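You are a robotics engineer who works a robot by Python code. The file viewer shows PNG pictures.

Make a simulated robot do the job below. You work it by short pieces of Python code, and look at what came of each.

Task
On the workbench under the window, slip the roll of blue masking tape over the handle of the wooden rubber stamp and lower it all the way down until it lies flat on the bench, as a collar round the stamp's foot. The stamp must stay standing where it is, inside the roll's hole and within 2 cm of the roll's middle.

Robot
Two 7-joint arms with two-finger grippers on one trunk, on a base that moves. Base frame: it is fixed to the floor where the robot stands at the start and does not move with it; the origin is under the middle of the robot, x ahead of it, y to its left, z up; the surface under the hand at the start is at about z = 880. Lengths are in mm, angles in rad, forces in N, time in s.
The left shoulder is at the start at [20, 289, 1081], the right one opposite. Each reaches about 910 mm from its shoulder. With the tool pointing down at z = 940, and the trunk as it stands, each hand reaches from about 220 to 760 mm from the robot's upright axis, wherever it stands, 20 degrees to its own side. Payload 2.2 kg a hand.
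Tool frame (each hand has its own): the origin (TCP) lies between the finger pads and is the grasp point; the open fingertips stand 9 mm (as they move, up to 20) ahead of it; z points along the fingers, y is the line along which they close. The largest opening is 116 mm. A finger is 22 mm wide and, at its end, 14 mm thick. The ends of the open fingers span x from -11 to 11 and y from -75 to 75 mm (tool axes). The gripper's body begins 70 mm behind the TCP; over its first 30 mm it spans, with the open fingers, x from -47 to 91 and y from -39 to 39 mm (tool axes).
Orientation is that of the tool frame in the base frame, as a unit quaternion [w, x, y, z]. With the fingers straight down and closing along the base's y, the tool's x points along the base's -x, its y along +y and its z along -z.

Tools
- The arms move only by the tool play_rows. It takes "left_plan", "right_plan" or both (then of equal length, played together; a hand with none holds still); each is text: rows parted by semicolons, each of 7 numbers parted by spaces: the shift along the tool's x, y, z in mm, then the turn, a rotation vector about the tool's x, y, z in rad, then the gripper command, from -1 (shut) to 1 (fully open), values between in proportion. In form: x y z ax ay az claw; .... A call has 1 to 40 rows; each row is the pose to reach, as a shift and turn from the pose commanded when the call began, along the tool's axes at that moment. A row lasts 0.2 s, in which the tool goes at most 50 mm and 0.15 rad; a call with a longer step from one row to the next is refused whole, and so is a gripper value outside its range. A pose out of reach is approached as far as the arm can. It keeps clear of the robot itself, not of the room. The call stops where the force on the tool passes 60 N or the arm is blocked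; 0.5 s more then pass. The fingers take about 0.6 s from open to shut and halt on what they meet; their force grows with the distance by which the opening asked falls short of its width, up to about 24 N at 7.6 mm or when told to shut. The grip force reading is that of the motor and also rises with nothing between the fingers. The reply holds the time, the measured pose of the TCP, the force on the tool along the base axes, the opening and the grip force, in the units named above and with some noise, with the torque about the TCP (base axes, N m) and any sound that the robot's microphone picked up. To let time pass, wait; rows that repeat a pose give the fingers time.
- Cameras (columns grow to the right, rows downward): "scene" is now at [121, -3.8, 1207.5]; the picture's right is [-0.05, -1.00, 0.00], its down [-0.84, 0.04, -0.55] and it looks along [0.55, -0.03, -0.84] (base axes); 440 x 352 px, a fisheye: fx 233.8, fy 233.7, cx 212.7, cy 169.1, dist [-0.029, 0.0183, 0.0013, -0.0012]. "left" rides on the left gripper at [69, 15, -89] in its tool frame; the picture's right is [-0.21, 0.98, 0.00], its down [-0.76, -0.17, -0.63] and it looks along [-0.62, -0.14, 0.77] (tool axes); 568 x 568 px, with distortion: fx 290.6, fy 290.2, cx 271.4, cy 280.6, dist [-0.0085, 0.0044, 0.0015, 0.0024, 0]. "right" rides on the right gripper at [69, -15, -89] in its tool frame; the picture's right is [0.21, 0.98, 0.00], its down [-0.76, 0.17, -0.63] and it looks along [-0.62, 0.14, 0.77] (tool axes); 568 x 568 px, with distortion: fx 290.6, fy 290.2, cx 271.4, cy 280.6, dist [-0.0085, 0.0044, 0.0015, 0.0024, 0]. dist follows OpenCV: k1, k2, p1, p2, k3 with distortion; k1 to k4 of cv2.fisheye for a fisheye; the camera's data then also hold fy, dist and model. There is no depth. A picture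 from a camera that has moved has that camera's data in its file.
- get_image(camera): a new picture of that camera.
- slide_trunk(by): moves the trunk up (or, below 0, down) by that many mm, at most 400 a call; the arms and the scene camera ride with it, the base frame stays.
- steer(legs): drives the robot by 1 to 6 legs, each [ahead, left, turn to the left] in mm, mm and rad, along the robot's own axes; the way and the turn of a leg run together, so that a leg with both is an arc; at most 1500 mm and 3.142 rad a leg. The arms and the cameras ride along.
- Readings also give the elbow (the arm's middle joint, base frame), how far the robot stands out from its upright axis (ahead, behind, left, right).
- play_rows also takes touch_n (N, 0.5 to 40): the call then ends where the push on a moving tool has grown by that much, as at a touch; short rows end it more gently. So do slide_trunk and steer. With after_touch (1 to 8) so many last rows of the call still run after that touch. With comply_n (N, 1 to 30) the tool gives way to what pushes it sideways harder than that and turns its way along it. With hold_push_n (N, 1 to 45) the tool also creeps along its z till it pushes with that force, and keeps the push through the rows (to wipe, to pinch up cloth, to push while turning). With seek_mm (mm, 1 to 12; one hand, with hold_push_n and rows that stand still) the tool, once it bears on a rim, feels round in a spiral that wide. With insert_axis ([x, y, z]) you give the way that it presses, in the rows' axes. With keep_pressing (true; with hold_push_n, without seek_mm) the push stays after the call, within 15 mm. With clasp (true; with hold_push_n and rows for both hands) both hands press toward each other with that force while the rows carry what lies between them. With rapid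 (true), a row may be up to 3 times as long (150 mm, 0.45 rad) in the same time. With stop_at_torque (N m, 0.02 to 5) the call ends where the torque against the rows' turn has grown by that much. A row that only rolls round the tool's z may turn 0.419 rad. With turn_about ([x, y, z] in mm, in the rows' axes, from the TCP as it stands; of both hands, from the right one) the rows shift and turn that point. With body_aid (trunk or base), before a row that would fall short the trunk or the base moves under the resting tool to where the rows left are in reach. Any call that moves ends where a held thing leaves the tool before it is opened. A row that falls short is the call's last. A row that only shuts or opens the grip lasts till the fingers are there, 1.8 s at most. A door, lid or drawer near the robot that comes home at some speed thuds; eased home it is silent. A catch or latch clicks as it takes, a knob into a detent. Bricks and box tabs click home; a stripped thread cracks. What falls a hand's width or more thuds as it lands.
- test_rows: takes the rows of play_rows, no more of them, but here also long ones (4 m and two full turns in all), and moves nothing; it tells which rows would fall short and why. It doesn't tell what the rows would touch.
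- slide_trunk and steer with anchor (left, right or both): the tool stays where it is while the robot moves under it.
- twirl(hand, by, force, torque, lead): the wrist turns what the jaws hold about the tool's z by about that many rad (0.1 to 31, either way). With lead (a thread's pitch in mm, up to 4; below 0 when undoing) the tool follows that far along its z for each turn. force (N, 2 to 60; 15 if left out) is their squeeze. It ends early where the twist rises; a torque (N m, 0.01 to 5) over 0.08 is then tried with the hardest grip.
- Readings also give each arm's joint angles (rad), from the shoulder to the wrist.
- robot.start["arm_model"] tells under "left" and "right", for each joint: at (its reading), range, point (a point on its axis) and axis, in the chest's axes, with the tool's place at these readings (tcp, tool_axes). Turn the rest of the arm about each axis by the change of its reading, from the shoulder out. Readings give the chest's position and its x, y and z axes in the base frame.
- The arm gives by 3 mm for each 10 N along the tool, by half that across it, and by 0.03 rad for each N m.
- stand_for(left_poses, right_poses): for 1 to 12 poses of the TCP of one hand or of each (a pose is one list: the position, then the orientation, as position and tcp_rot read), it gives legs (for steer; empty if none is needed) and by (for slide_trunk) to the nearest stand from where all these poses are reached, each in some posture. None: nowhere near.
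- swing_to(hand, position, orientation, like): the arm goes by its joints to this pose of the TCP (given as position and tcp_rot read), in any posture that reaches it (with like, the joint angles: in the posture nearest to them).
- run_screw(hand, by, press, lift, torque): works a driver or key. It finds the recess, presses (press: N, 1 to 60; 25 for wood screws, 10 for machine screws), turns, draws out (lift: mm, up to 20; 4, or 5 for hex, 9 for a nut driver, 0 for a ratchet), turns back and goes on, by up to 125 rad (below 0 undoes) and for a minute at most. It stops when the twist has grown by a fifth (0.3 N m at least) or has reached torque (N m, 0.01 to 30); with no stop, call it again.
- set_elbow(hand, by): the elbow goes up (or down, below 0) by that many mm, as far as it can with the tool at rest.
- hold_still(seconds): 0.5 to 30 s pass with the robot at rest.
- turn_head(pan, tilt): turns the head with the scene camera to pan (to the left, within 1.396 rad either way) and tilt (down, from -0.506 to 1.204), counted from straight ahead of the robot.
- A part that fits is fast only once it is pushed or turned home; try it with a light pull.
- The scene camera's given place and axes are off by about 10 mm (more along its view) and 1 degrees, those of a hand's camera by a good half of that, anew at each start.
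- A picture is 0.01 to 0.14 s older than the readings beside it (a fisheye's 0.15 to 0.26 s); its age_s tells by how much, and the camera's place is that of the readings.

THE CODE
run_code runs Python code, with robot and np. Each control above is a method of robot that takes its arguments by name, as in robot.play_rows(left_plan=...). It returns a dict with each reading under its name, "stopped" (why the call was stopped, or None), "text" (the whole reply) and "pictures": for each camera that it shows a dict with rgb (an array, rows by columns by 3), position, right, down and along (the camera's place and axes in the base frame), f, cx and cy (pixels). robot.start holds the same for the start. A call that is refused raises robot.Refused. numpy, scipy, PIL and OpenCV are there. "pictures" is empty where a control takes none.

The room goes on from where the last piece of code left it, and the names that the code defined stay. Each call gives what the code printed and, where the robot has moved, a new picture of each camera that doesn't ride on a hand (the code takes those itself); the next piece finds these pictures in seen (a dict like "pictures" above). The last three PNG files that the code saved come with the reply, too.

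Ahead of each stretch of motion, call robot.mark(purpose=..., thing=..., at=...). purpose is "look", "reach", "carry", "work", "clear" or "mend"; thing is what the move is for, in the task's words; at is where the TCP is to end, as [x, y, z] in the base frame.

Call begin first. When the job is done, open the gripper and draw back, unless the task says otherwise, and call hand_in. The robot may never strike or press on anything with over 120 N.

Request:
begin()

```text
The code runs in /workdir/runs/start0.
time_s: 0.0
left_position: [521.9, 228.3, 1138.3]
left_tcp_rot: [-0.001, 0.0, 1.0, 0.001]
left_ft_force: [0.3, 0.6, 0.1]
left_ft_torque: [0.01, 0.02, 0.04]
left_finger_gap: 114.4
left_finger_force: 0.1
left_joint angles: [2.751, -0.049, 0.105, 1.438, 0.005, -1.307, 0.113]
left_elbow: [186.8, 269.5, 1405.8]
right_position: [434.5, -188.0, 1166.4]
right_tcp_rot: [-0.001, 0.0, 1.0, 0.0]
right_ft_force: [-0.4, -0.1, -0.2]
right_ft_torque: [0.01, -0.01, -0.01]
right_finger_gap: 114.6
right_finger_force: 0.2
right_joint angles: [2.969, 0.01, 0.288, 1.672, -0.061, -1.304, 0.298]
right_elbow: [111.0, -281.0, 1436.4]
trunk travel left (down, up): [-225.0, 265.0]
robot x, y, heading: [-1.3, 5.2, 0.001]
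stands out: [569.0, 274.0, 349.0, 349.0]
chest position: [2.9, -0.4, 1080.4]
chest axes: [[1.0, 0.0, -0.0034], [0.0, 1.0, -0.0001], [0.0034, 0.0001, 1.0]]
head pan, tilt: [-0.049, 0.99]
at 0 s; pictures: scene
```

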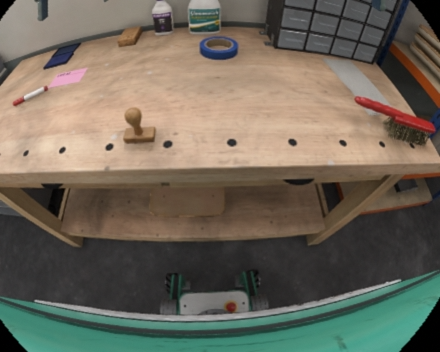

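```python
from PIL import Image
import cv2, json
print(robot.start.keys())
P={}
for c in ['scene','left','right']:
    r=robot.get_image(camera=c)
    p=r['pictures'][c]; P[c]=p
    print(c,{k:v for k,v in p.items() if k!='rgb'})
    im=Image.fromarray(p['rgb'])
    s=3 if c=='scene' else 2
    im.resize((im.width*s,im.height*s),Image.BICUBIC).save(f'{c}0.png')
print(robot.start['arm_model'])
```

```text
dict_keys(['stopped', 'text', 'time_s', 'left_position', 'left_tcp_rot', 'left_ft_force', 'left_ft_torque', 'left_finger_gap', 'left_finger_force', 'left_joint angles', 'left_elbow', 'right_position', 'right_tcp_rot', 'right_ft_force', 'right_ft_torque', 'right_finger_gap', 'right_finger_force', 'right_joint angles', 'right_elbow', 'trunk travel left (down, up)', 'robot x, y, heading', 'stands out', 'chest position', 'chest axes', 'head pan, tilt', 'pictures', 'arm_model'])
scene {'position': array([ 121. ,   -3.8, 1207.5]), 'right': array([-4.920e-02, -9.988e-01,  2.000e-04]), 'down': array([-0.8364,  0.0411, -0.5465]), 'along': array([ 0.5459, -0.0271, -0.8374]), 'f': 233.8, 'cx': 212.7, 'cy': 169.1, 'fy': 233.7, 'dist': array([-0.029 ,  0.0183,  0.0013, -0.0012]), 'model': 'fisheye', 'age_s': 0.195}
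left {'position': array([ 452.6,  244.2, 1227.5]), 'right': array([0.2162, 0.9763, 0.0015]), 'down': array([ 0.7567, -0.1686,  0.6317]), 'along': array([ 0.6171, -0.1354, -0.7752]), 'f': 290.6, 'cx': 271.4, 'cy': 280.6, 'fy': 290.2, 'dist': array([-0.0085,  0.0044,  0.0015,  0.0024,  0.    ]), 'model': 'radial', 'age_s': 0.038}
right {'position': array([ 367.7, -201.4, 1257.1]), 'right': array([-2.142e-01,  9.768e-01,  3.000e-04]), 'down': array([0.7575, 0.1659, 0.6314]), 'along': array([ 0.6167,  0.1355, -0.7755]), 'f': 290.6, 'cx': 271.4, 'cy': 280.6, 'fy': 290.2, 'dist': array([-0.0085,  0.0044,  0.0015,  0.0024,  0.    ]), 'model': 'radial', 'age_s': 0.045}
{'left': {'at': [2.75116, -0.04922, 0.10455, 1.43833, 0.00524, -1.3076, 0.11397], 'range': [[-1.15192, 2.96706], [-0.40143, 2.56563], [-2.56563, 2.56563], [0.03491, 2.51327], [-2.86234, 2.86234], [-2.00713, 2.00713], [-3.00197, 3.00197]], 'point': [[16.3, 215.5, 1.1], [16.3, 288.5, 1.1], [57.4, 283.1, 102.1], [182.2, 267.3, 325.9], [293.4, 254.4, 328.8], [512.9, 229.3, 270.6], [513.3, 229.3, 215.6]], 'axis': [[0.0, -1.0, -0.0001], [-0.9261, 0.0, 0.3774], [-0.3769, 0.0492, -0.9249], [0.1151, 0.9933, 0.006], [-0.9608, 0.1098, 0.2546], [-0.1138, -0.9935, -0.0009], [-0.0058, -0.0002, 1.0]], 'slides': [False, False, False, False, False, False, False], 'tcp': [514.1, 229.4, 63.0], 'tool_axes': [[-1.0, 0.0, -0.0058], [0.0, 1.0, 0.0002], [0.0058, 0.0002, -1.0]]}, 'right': {'at': [2.96828, 0.00977, 0.2878, 1.67255, -0.06126, -1.30359, 0.2981], 'range': [[-1.15192, 2.96706], [-0.40143, 2.56563], [-2.56563, 2.56563], [0.03491, 2.51327], [-2.86234, 2.86234], [-2.00713, 2.00713], [-3.00197, 3.00197]], 'point': [[16.3, -215.7, 1.1], [16.3, -288.7, 1.1], [34.7, -289.7, 108.7], [107.4, -283.4, 354.8], [214.9, -252.3, 357.2], [425.9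, -187.6, 298.1], [426.3, -187.6, 243.1]], 'axis': [[0.0, -1.0, -0.0001], [0.9856, 0.0, -0.1691], [0.169, -0.0099, 0.9856], [-0.2781, 0.9588, 0.0573], [0.9235, 0.2833, -0.2587], [0.2938, -0.9559, 0.0018], [0.0059, 0.0, -1.0]], 'slides': [False, False, False, False, False, False, False], 'tcp': [427.2, -187.6, 90.5], 'tool_axes': [[-1.0, 0.0, -0.0059], [0.0, 1.0, 0.0], [0.0059, 0.0, -1.0]]}}
at 0 s; pictures: scene0.png, left0.png, right0.png
```

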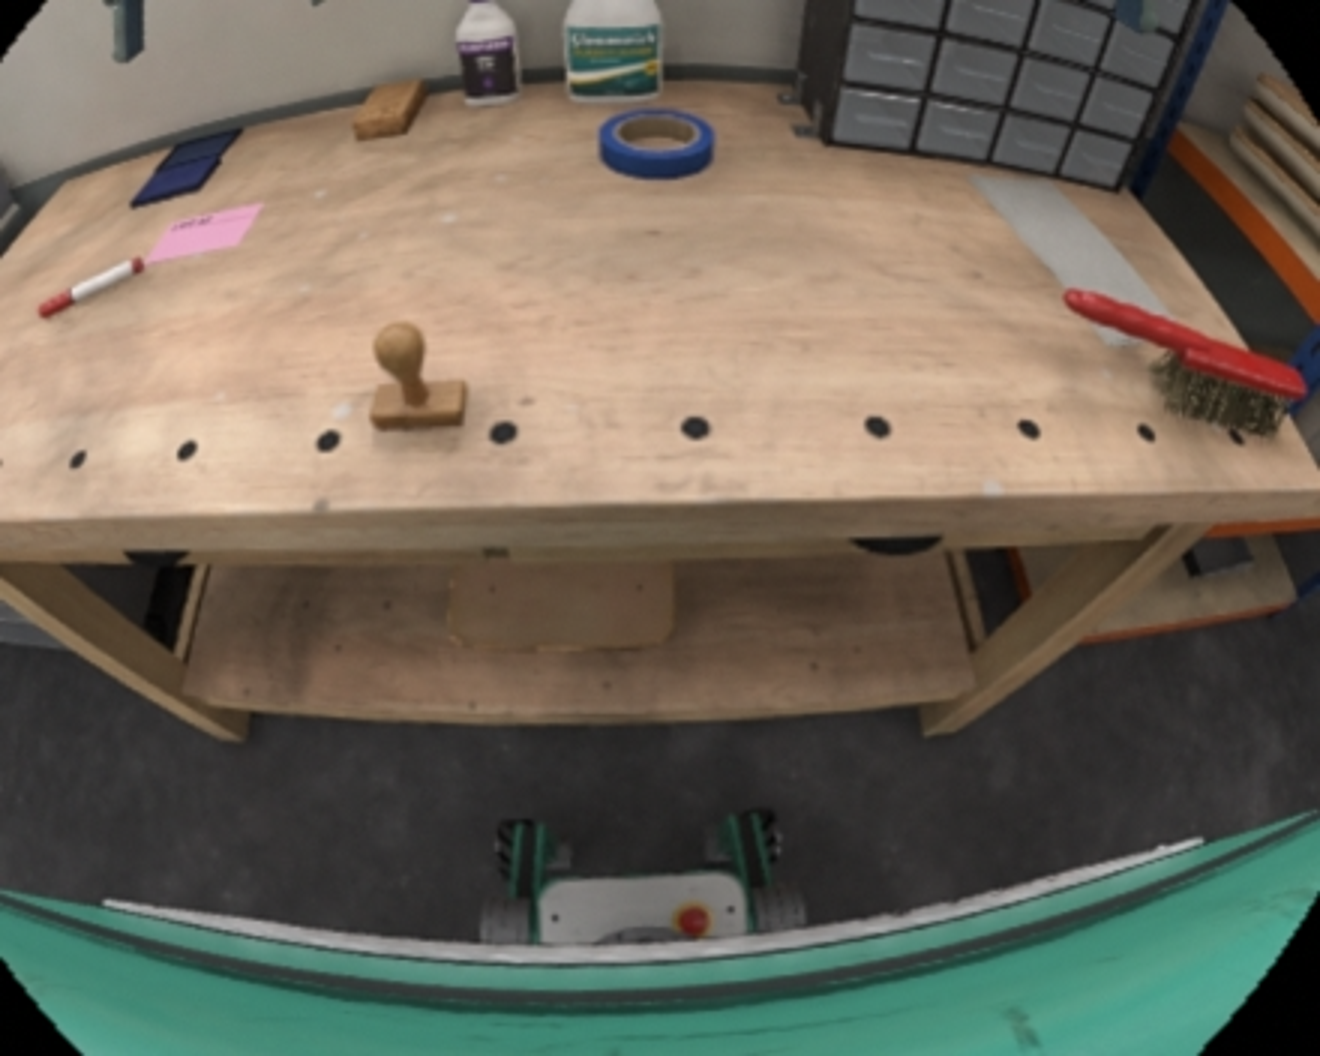

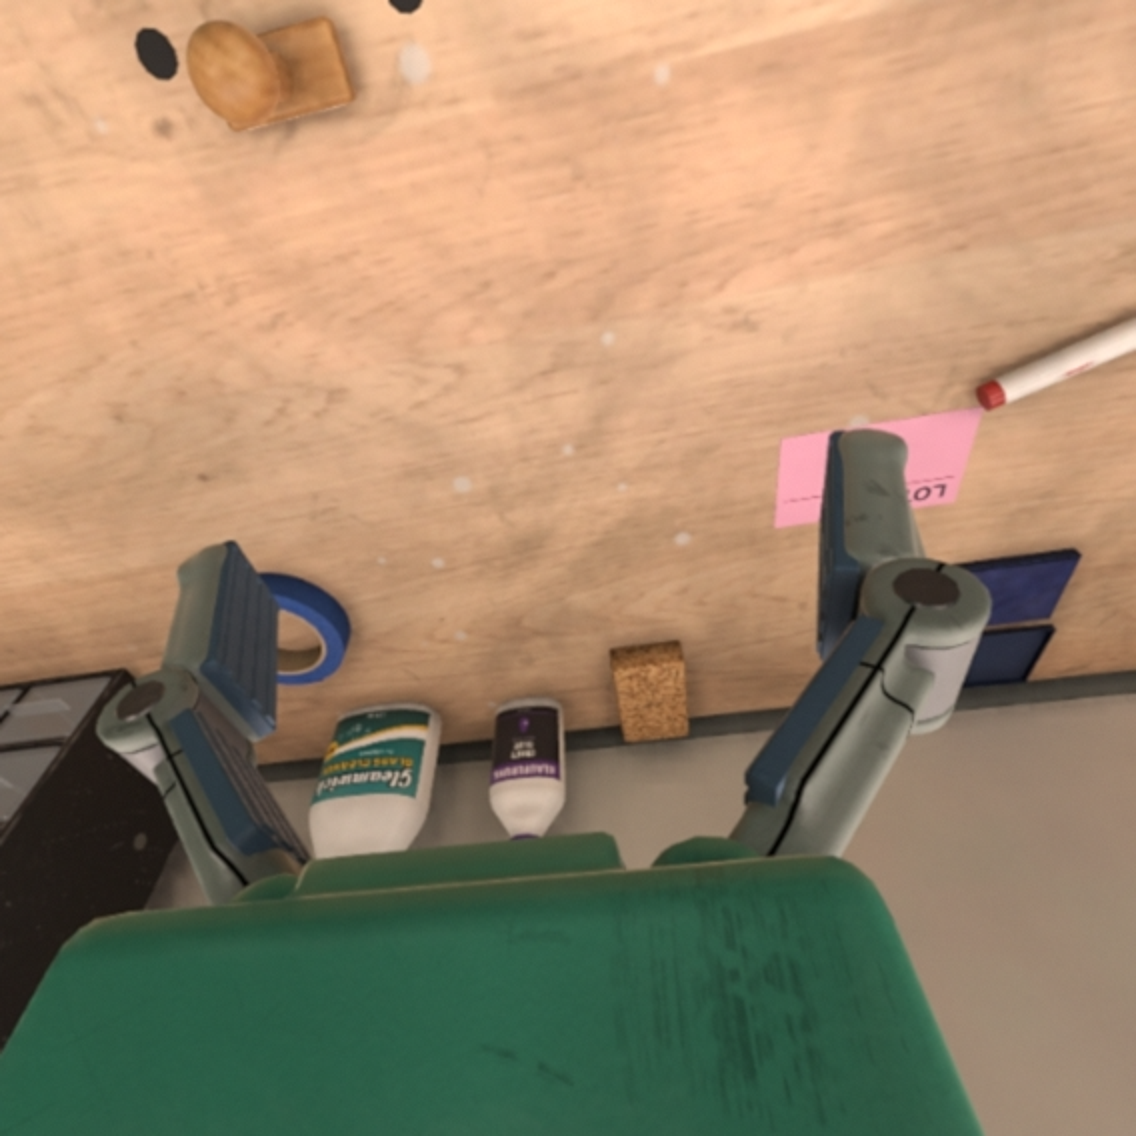

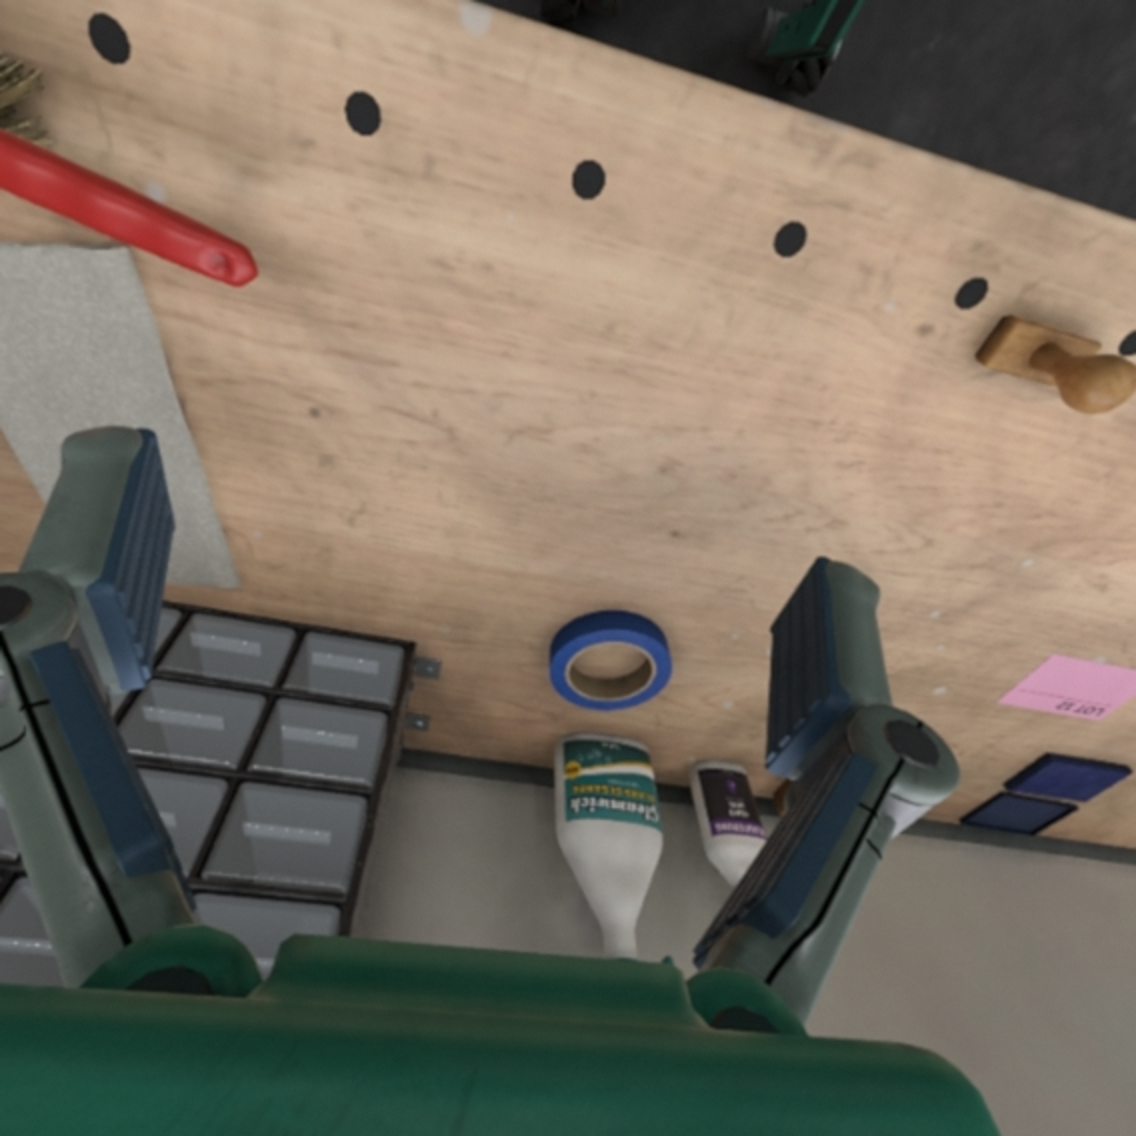

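```python
from scipy.spatial.transform import Rotation as Rot
from scipy.optimize import least_squares
def KD(p):
    return np.array([[p['f'],0,p['cx']],[0,p['fy'],p['cy']],[0,0,1.]]), np.array(p['dist'],float)
def RC(p):
    R=np.stack([p['right'],p['down'],p['along']],1)
    u,s,v=np.linalg.svd(R); return u@v
def ray(p,uv):
    K,D=KD(p); a=np.array(uv,float).reshape(-1,1,2)
    n=cv2.fisheye.undistortPoints(a,K,D) if p['model']=='fisheye' else cv2.undistortPoints(a,K,D)
    n=n.reshape(-1,2); d=np.c_[n,np.ones(len(n))]@RC(p).T
    return (d/np.linalg.norm(d,axis=1)[:,None]).squeeze()
def onz(p,uv,z):
    d=ray(p,uv); o=np.array(p['position'])
    return o+d*((z-o[2])/d[...,2])[...,None]
def proj(p,X):
    K,D=KD(p); Xc=(np.array(X,float).reshape(-1,3)-p['position'])@RC(p)
    if p['model']=='fisheye': uv,_=cv2.fisheye.projectPoints(Xc.reshape(-1,1,3),np.zeros(3),np.zeros(3),K,D)
    else: uv,_=cv2.projectPoints(Xc.reshape(-1,1,3),np.zeros(3),np.zeros(3),K,D)
    return uv.reshape(-1,2).squeeze()
def tri(obs):
    A=np.zeros((3,3));b=np.zeros(3)
    for p,uv in obs:
        d=ray(p,uv);M=np.eye(3)-np.outer(d,d);A+=M;b+=M@p['position']
    X=np.linalg.solve(A,b)
    return X,[np.round(proj(p,X)-uv,1) for p,uv in obs]
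def crop(p,x0,y0,w,h,s,name=None,pts=None):
    im=cv2.resize(np.ascontiguousarray(p['rgb'][y0:y0+h,x0:x0+w]),None,fx=s,fy=s,interpolation=cv2.INTER_CUBIC)
    if pts is not None:
        for q in np.array(pts).reshape(-1,2):
            cv2.circle(im,(int(round((q[0]-x0+.5)*s-.5)),int(round((q[1]-y0+.5)*s-.5))),1,(0,255,0),-1)
    if name: Image.fromarray(im).save(name)
    return im
def un(uv,s,x0=0,y0=0): return (np.array(uv,float)+.5)/s-.5+[x0,y0]
S,L,Rr=P['scene'],P['left'],P['right']
np.set_printoptions(precision=1,suppress=True)
print('hole',tri([(S,un([503,433],3)),(L,un([156,53],2)),(Rr,un([971,293],2))]))
print('hole LR',tri([(L,un([156,53],2)),(Rr,un([971,293],2))]))
print('hole2',tri([(S,un([695,428],3)),(Rr,un([790,239],2))]))
print('hole3',tri([(S,un([877,427],3)),(Rr,un([589,179],2))]))
print('knot',tri([(S,un([653,232],3)),(L,un([203,477],2)),(Rr,un([675,534],2))]))
print('knot LR',tri([(L,un([203,477],2)),(Rr,un([675,534],2))]))
print('knob',tri([(S,un([399,348],3)),(L,un([233,72],2)),(Rr,un([1098,384],2))]))
print('note LR',tri([(L,un([775,527],2)),(Rr,un([1000,703],2))]),tri([(L,un([781,438],2)),(Rr,un([1053,656],2))]))
a=crop(S,110,95,60,60,10);b=crop(S,190,20,60,60,10)
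Image.fromarray(np.hstack([a,b])).save('a.png')
a=crop(L,85,0,100,100,6);b=crop(L,100,260,100,100,6)
Image.fromarray(np.hstack([a,b])).save('b.png')
a=crop(Rr,468,130,100,100,6);b=crop(Rr,255,280,100,100,6)
Image.fromarray(np.hstack([a,b])).save('c.png')
```

```text
hole (array([401.9,  72. , 874.2]), [array([-2.4, -1.3]), array([0.1, 3.6]), array([-1.2, -4.4])])
hole LR (array([403. ,  74.8, 877.9]), [array([1.4, 4. ]), array([ 2. , -2.2])])
hole2 (array([400.3, -49.3, 873. ]), [array([-1.7, -1.4]), array([-1.9, -3.1])])
hole3 (array([ 397.6, -170.7,  871.5]), [array([-1.1, -0.8]), array([-1.4, -2.3])])
knot (array([612.2, -38. , 874.5]), [array([-0.6, -0.5]), array([0.3, 4.1]), array([ 0.5, -4.2])])
knot LR (array([612.1, -36.8, 876. ]), [array([0.5, 4.4]), array([ 1.4, -3.6])])
knob (array([422.6, 127.9, 936. ]), [array([-2.3, -1.9]), array([0.4, 4. ]), array([-1.9, -5.1])])
note LR (array([736.5, 355.2, 886.1]), [array([0.1, 4. ]), array([ 0.9, -2.8])]) (array([664.7, 357. , 884.9]), [array([-0.2,  4.9]), array([ 1.6, -3. ])])
at 0 s; pictures: a.png, b.png, c.png
```

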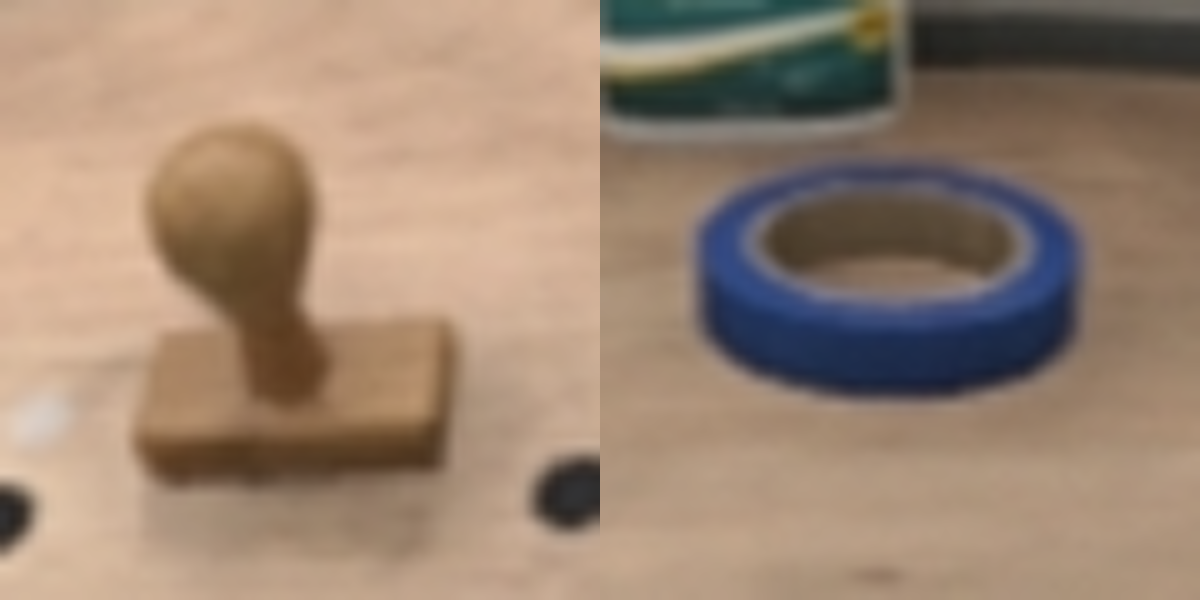

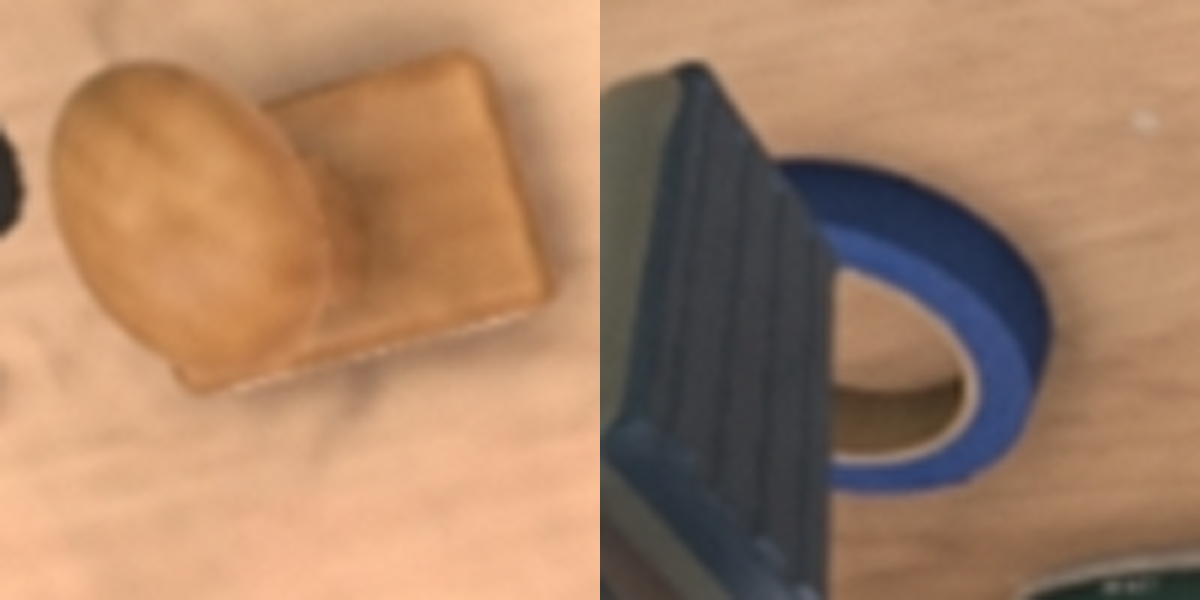

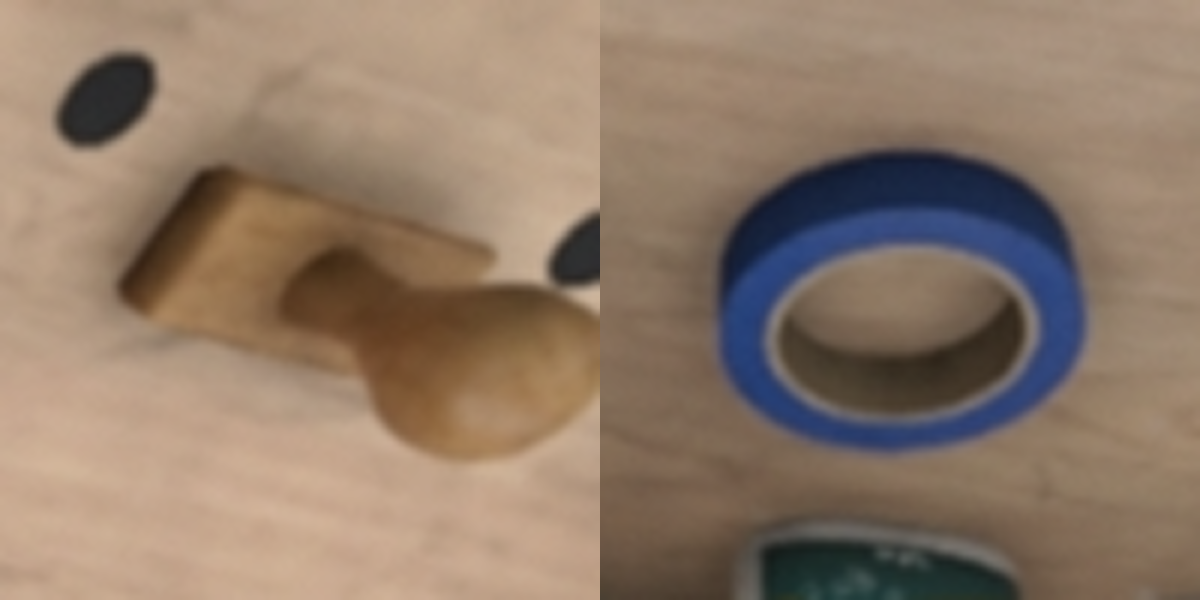

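```python
def circ(X):
    X=np.array(X)[:,:2];A=np.c_[2*X,np.ones(len(X))];s=np.linalg.lstsq(A,(X**2).sum(1),rcond=None)[0]
    r=np.sqrt(s[2]+s[0]**2+s[1]**2);return s[:2],round(2*r,1),np.abs(np.linalg.norm(X-s[:2],axis=1)-r).max().round(1)
zb=877
o=un(np.array([[722,340],[760,262],[830,220],[915,207],[1010,228],[1070,280],[1085,325],[1050,397],[980,438],[890,451],[790,427],[740,387]])-[600,0],6,255,280)
i=un(np.array([[779,337],[810,282],[910,250],[990,275],[1027,325],[990,387],[897,413],[810,388]])-[600,0],6,255,280)
for h in (20,24,28):
    print(h,'R outer',circ(onz(Rr,o,zb+h)),'inner',circ(onz(Rr,i,zb+h)))
print('bottom near',onz(Rr,un([310,150],6,255,280),zb),'top near',onz(Rr,un([312,207],6,255,280),zb+24))
o=un(np.array([[697,255],[740,195],[880,158],[1030,190],[1083,255],[1030,310],[890,332],[750,310]])-[600,0],10,190,20)
print('S outer',circ(onz(S,o,zb+24)))
for h in (14,18):
    c=onz(L,un([[187,397],[553,300],[478,45]],6,85,0),zb+h);print('L',c,np.linalg.norm(np.diff(c,axis=0),axis=1),(c[0]+c[2])/2)
    c=onz(Rr,un([[153,318],[242,172],[500,250]],6,468,130),zb+h);print('R',c,np.linalg.norm(np.diff(c,axis=0),axis=1),(c[0]+c[2])/2)
    c=onz(S,un([[135,440],[440,428],[452,316],[160,330]],10,110,95),zb+h);print('S',c,np.linalg.norm(np.diff(c,axis=0),axis=1),(c[0]+c[2])/2)
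print('knob',onz(S,un([[147,205],[315,205]],10,110,95),938))
print('bottle',onz(Rr,un([[558,738],[650,742]],2),zb),onz(S,un([[570,100],[660,98]],3),zb))
print('cabinet',onz(Rr,un([[415,643],[180,603]],2),zb))
print('wall',onz(Rr,un([[480,760]],2),zb))
```

```text
20 R outer (array([772.1, -47.5]), np.float64(115.0), np.float64(1.7)) inner (array([771.3, -48. ]), np.float64(77.4), np.float64(1.2))
24 R outer (array([767.6, -49.2]), np.float64(113.7), np.float64(1.6)) inner (array([766.8, -49.7]), np.float64(76.6), np.float64(1.2))
28 R outer (array([763.1, -50.9]), np.float64(112.5), np.float64(1.6)) inner (array([762.3, -51.4]), np.float64(75.7), np.float64(1.2))
bottom near [711.2 -61.5 877. ] top near [711.4 -63.2 901. ]
S outer (array([751.5, -51.8]), np.float64(116.5), np.float64(3.9))
L [[434.7  99.  891. ]
 [436.3 159.7 891. ]
 [407.5 161.  891. ]] [60.7 28.8] [421.1 130.  891. ]
R [[440.4 103.3 891. ]
 [410.5 100.4 891. ]
 [412.6 163.3 891. ]] [30.1 62.9] [426.5 133.3 891. ]
S [[404.6 151.9 891. ]
 [402.1  90.9 891. ]
 [430.7  91.8 891. ]
 [433.2 152.4 891. ]] [61.  28.6 60.6] [417.6 121.8 891. ]
L [[434.9 100.7 895. ]
 [436.4 160.7 895. ]
 [408.  162.  895. ]] [60.  28.4] [421.5 131.3 895. ]
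R [[439.6 100.  895. ]
 [410.   97.1 895. ]
 [412.1 159.3 895. ]] [29.8 62.2] [425.8 129.6 895. ]
S [[401.  149.9 895. ]
 [398.6  89.7 895. ]
 [426.8  90.6 895. ]
 [429.3 150.4 895. ]] [60.3 28.3 59.9] [413.9 120.3 895. ]
knob [[418.6 138.3 938. ]
 [414.4 105.8 938. ]]
bottle [[915.4 -64.5 877. ]
 [900.6  38.5 877. ]] [[897.6  37.  877. ]
 [895.1 -65.9 877. ]]
cabinet [[ 793.8 -233.1  877. ]
 [ 786.5 -444.6  877. ]]
wall [ 978.1 -143.4  877. ]
at 0 s; pictures: none, as the robot has not moved
```

```python
def Rq(q): return Rot.from_quat([q[1],q[2],q[3],q[0]])
def in_tool(p,pos,q):
    R=Rq(q).as_matrix(); d=dict(p)
    d['position']=R.T@(np.array(p['position'])-pos)
    for k in ('right','down','along'): d[k]=R.T@np.array(p[k])
    return d
st=robot.start
Lt=in_tool(L,np.array(st['left_position']),st['left_tcp_rot']);Rt=in_tool(Rr,np.array(st['right_position']),st['right_tcp_rot'])
print(Lt['position'],Rt['position'])
for n,a,b in [('cap+',[925,587],[912,742]),('cap-',[141,699],[3,605]),('padtip+',[836,433],[823,559]),('padtip-',[233,542],[150,431])]:
    print(n,tri([(Lt,un(a,2)),(Rt,un(b,2))]))
def onx(p,uv,x):
    d=ray(p,uv); o=np.array(p['position'])
    return o+d*((x-o[0])/d[...,0])[...,None]
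print(onx(Lt,un([[836,433],[870,430],[903,440],[907,480],[922,555],[975,570],[991,600],[925,587],[862,590],[845,560],[860,618],[885,620],[750,775],[790,850]],2),11))
print(onx(Rt,un([[823,559],[860,570],[879,595],[880,630],[892,705],[940,730],[958,775],[912,742],[845,740]],2),11))
a=crop(L,350,200,160,240,5);b=crop(Rr,335,265,160,240,5)
Image.fromarray(np.hstack([a,b])).save('a.png')
```

```text
[ 69.5  16.1 -89. ] [ 67.  -13.4 -90.6]
cap+ (array([ 17.9,  45.8, -45.9]), [array([ 0.1, 19.2]), array([  4.5, -15.6])])
cap- (array([  2.2, -71.2, -30.6]), [array([-5.2, 14.6]), array([ 12.8, -16. ])])
padtip+ (array([14.3, 52.4, -4.8]), [array([-0.1,  9.9]), array([ 3.1, -8. ])])
padtip- (array([ -9.8, -89.5,  35.8]), [array([0.1, 7.3]), array([ 3. , -8.1])])
[[ 11.   57.    6.6]
 [ 11.   62.3   5.5]
 [ 11.   65.5   0.4]
 [ 11.   61.  -11. ]
 [ 11.   55.1 -28.1]
 [ 11.   59.4 -32.3]
 [ 11.   58.3 -37.7]
 [ 11.   52.7 -34. ]
 [ 11.   45.5 -32.8]
 [ 11.   45.8 -26.7]
 [ 11.   43.4 -37.5]
 [ 11.   45.9 -38.4]
 [ 11.   25.  -56.5]
 [ 11.   26.5 -64.2]]
[[ 11.   52.7  -5.5]
 [ 11.   59.7  -6.9]
 [ 11.   60.3 -13.7]
 [ 11.   55.7 -23.3]
 [ 11.   49.6 -39.4]
 [ 11.   55.3 -42.6]
 [ 11.   53.8 -49.7]
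 [ 11.   49.4 -45.4]
 [ 11.   39.  -46.6]]
at 0 s; pictures: a.png
```

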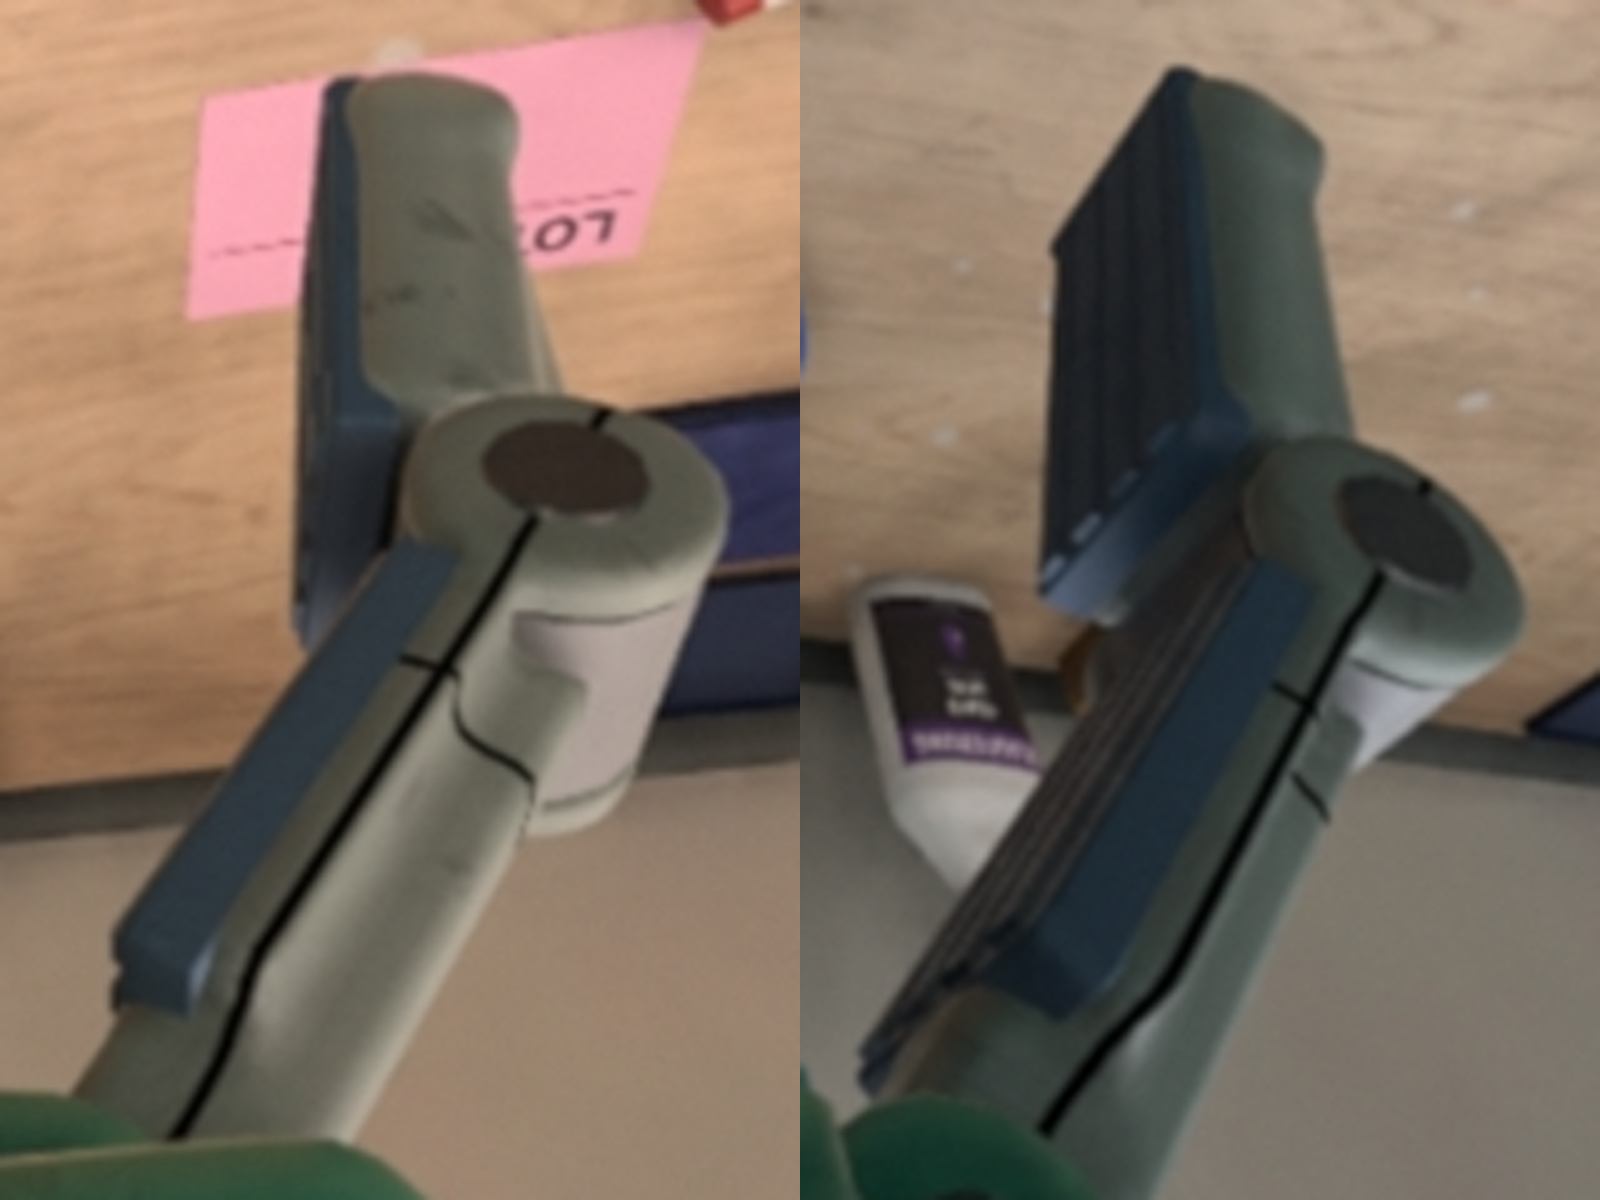

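```python
from scipy.ndimage import map_coordinates, gaussian_filter
def snap(c,n=6):
    ims=[];rs=[]
    for k in range(n):
        r=robot.get_image(camera=c);rs.append(r);ims.append(r['pictures'][c]['rgb'].astype(float))
    p=dict(rs[-1]['pictures'][c]);p['f32']=np.mean(ims,0);p['rgb']=np.clip(p['f32']+.5,0,255).astype(np.uint8)
    for k in ('position','right','down','along'): p[k]=np.mean([r['pictures'][c][k] for r in rs],0)
    p['r']=rs[-1]
    return p
S0,L0,R0=snap('scene'),snap('left'),snap('right')
print(R0['r'].keys(),R0['r']['text'])
def ringpts(c,r,z,a): return np.c_[c[0]+r*np.cos(a),c[1]+r*np.sin(a),np.full(len(a),z)]
def edges(p,uv,cen,chan,w=3,sign=0):
    out=[]
    t=np.gradient(uv,axis=0);n=np.c_[t[:,1],-t[:,0]];n/=np.linalg.norm(n,axis=1)[:,None]
    n*=np.sign(((uv-cen)*n).sum(1))[:,None]
    s=np.arange(-w,w+.01,.05)
    for q,m in zip(uv,n):
        v=map_coordinates(chan,[q[1]+s*m[1],q[0]+s*m[0]],order=3)
        g=np.gradient(v); g=np.abs(g) if sign==0 else g*sign
        out.append(q+m*s[np.argmax(g)])
    return np.array(out)
c=np.array([767,-49.]);ch=R0['f32'][...,0]
cen=proj(R0,[767,-49,901])
a0=np.arctan2(-49+201,767-368)
far=edges(R0,proj(R0,ringpts(c,56,901,a0+np.linspace(-1.55,1.55,30))),cen,ch,sign=1)
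near=edges(R0,proj(R0,ringpts(c,56,877,a0+np.pi+np.linspace(-1.35,1.35,30))),cen,ch,sign=1)
neart=edges(R0,proj(R0,ringpts(c,56,901,a0+np.pi+np.linspace(-1.1,1.1,30))),cen,R0['f32'][...,2],w=2,sign=-1)
core=edges(R0,proj(R0,ringpts(c,41,901,np.linspace(0,6.2,50))),cen,ch,w=2,sign=-1)
inn=edges(R0,proj(R0,ringpts(c,38,901,a0+np.linspace(-1.9,1.9,30))),cen,R0['f32'][...,1],w=1.5,sign=1)
print('top',circ(onz(R0,np.r_[far,neart],901)),'core',circ(onz(R0,core,901)),'inner',circ(onz(R0,inn,901)),'bottom',circ(onz(R0,near,877)))
print('sil',circ(np.r_[onz(R0,far,901),onz(R0,near,877)]))
crop(R0,265,295,80,70,12,'a.png',np.r_[far,near,neart,core,inn]);
```

```text
dict_keys(['stopped', 'text', 'taken', 'pictures']) taken
top (array([767.4, -50. ]), np.float64(114.3), np.float64(0.6)) core (array([768.3, -49.6]), np.float64(85.7), np.float64(0.5)) inner (array([767.3, -50. ]), np.float64(76.4), np.float64(0.4)) bottom (array([766.4, -50.2]), np.float64(112.9), np.float64(0.3))
sil (array([767.4, -49.9]), np.float64(114.2), np.float64(0.7))
at 0 s; pictures: a.png
```

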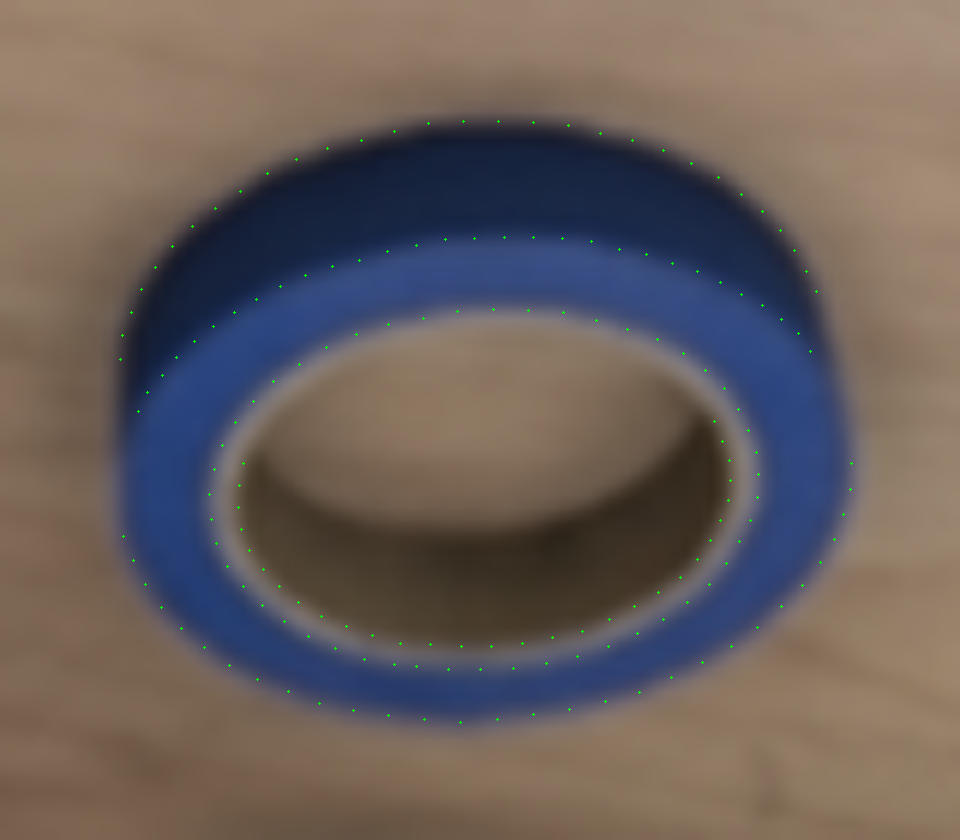

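```python
a=crop(L0,350,200,160,240,5);b=crop(R0,335,265,160,240,5)
Image.fromarray(np.clip(np.hstack([a,b])*1.5,0,255).astype(np.uint8)).save('a.png')
a=crop(L0,30,255,160,240,5);b=crop(R0,0,205,160,240,5)
Image.fromarray(np.clip(np.hstack([a,b])*1.5,0,255).astype(np.uint8)).save('b.png')
def ortho(p,z,x0,x1,y0,y1,res=1.):
    xs=np.arange(x1,x0,-res);ys=np.arange(y1,y0,-res)
    X,Y=np.meshgrid(xs,ys,indexing='ij');W=np.c_[X.ravel(),Y.ravel(),np.full(X.size,z)]
    uv=proj(p,W).astype(np.float32)
    Xc=(W-p['position'])@RC(p); uv[(Xc[:,2]<0.45*np.linalg.norm(Xc,axis=1))]=-10
    return cv2.remap(p['rgb'],uv[:,0].reshape(X.shape),uv[:,1].reshape(X.shape),cv2.INTER_CUBIC)
Image.fromarray(np.vstack([ortho(p,877,330,900,-400,500) for p in (S0,L0,R0)])).save('c.png')
```

```text
at 0 s; pictures: a.png, b.png, c.png
```

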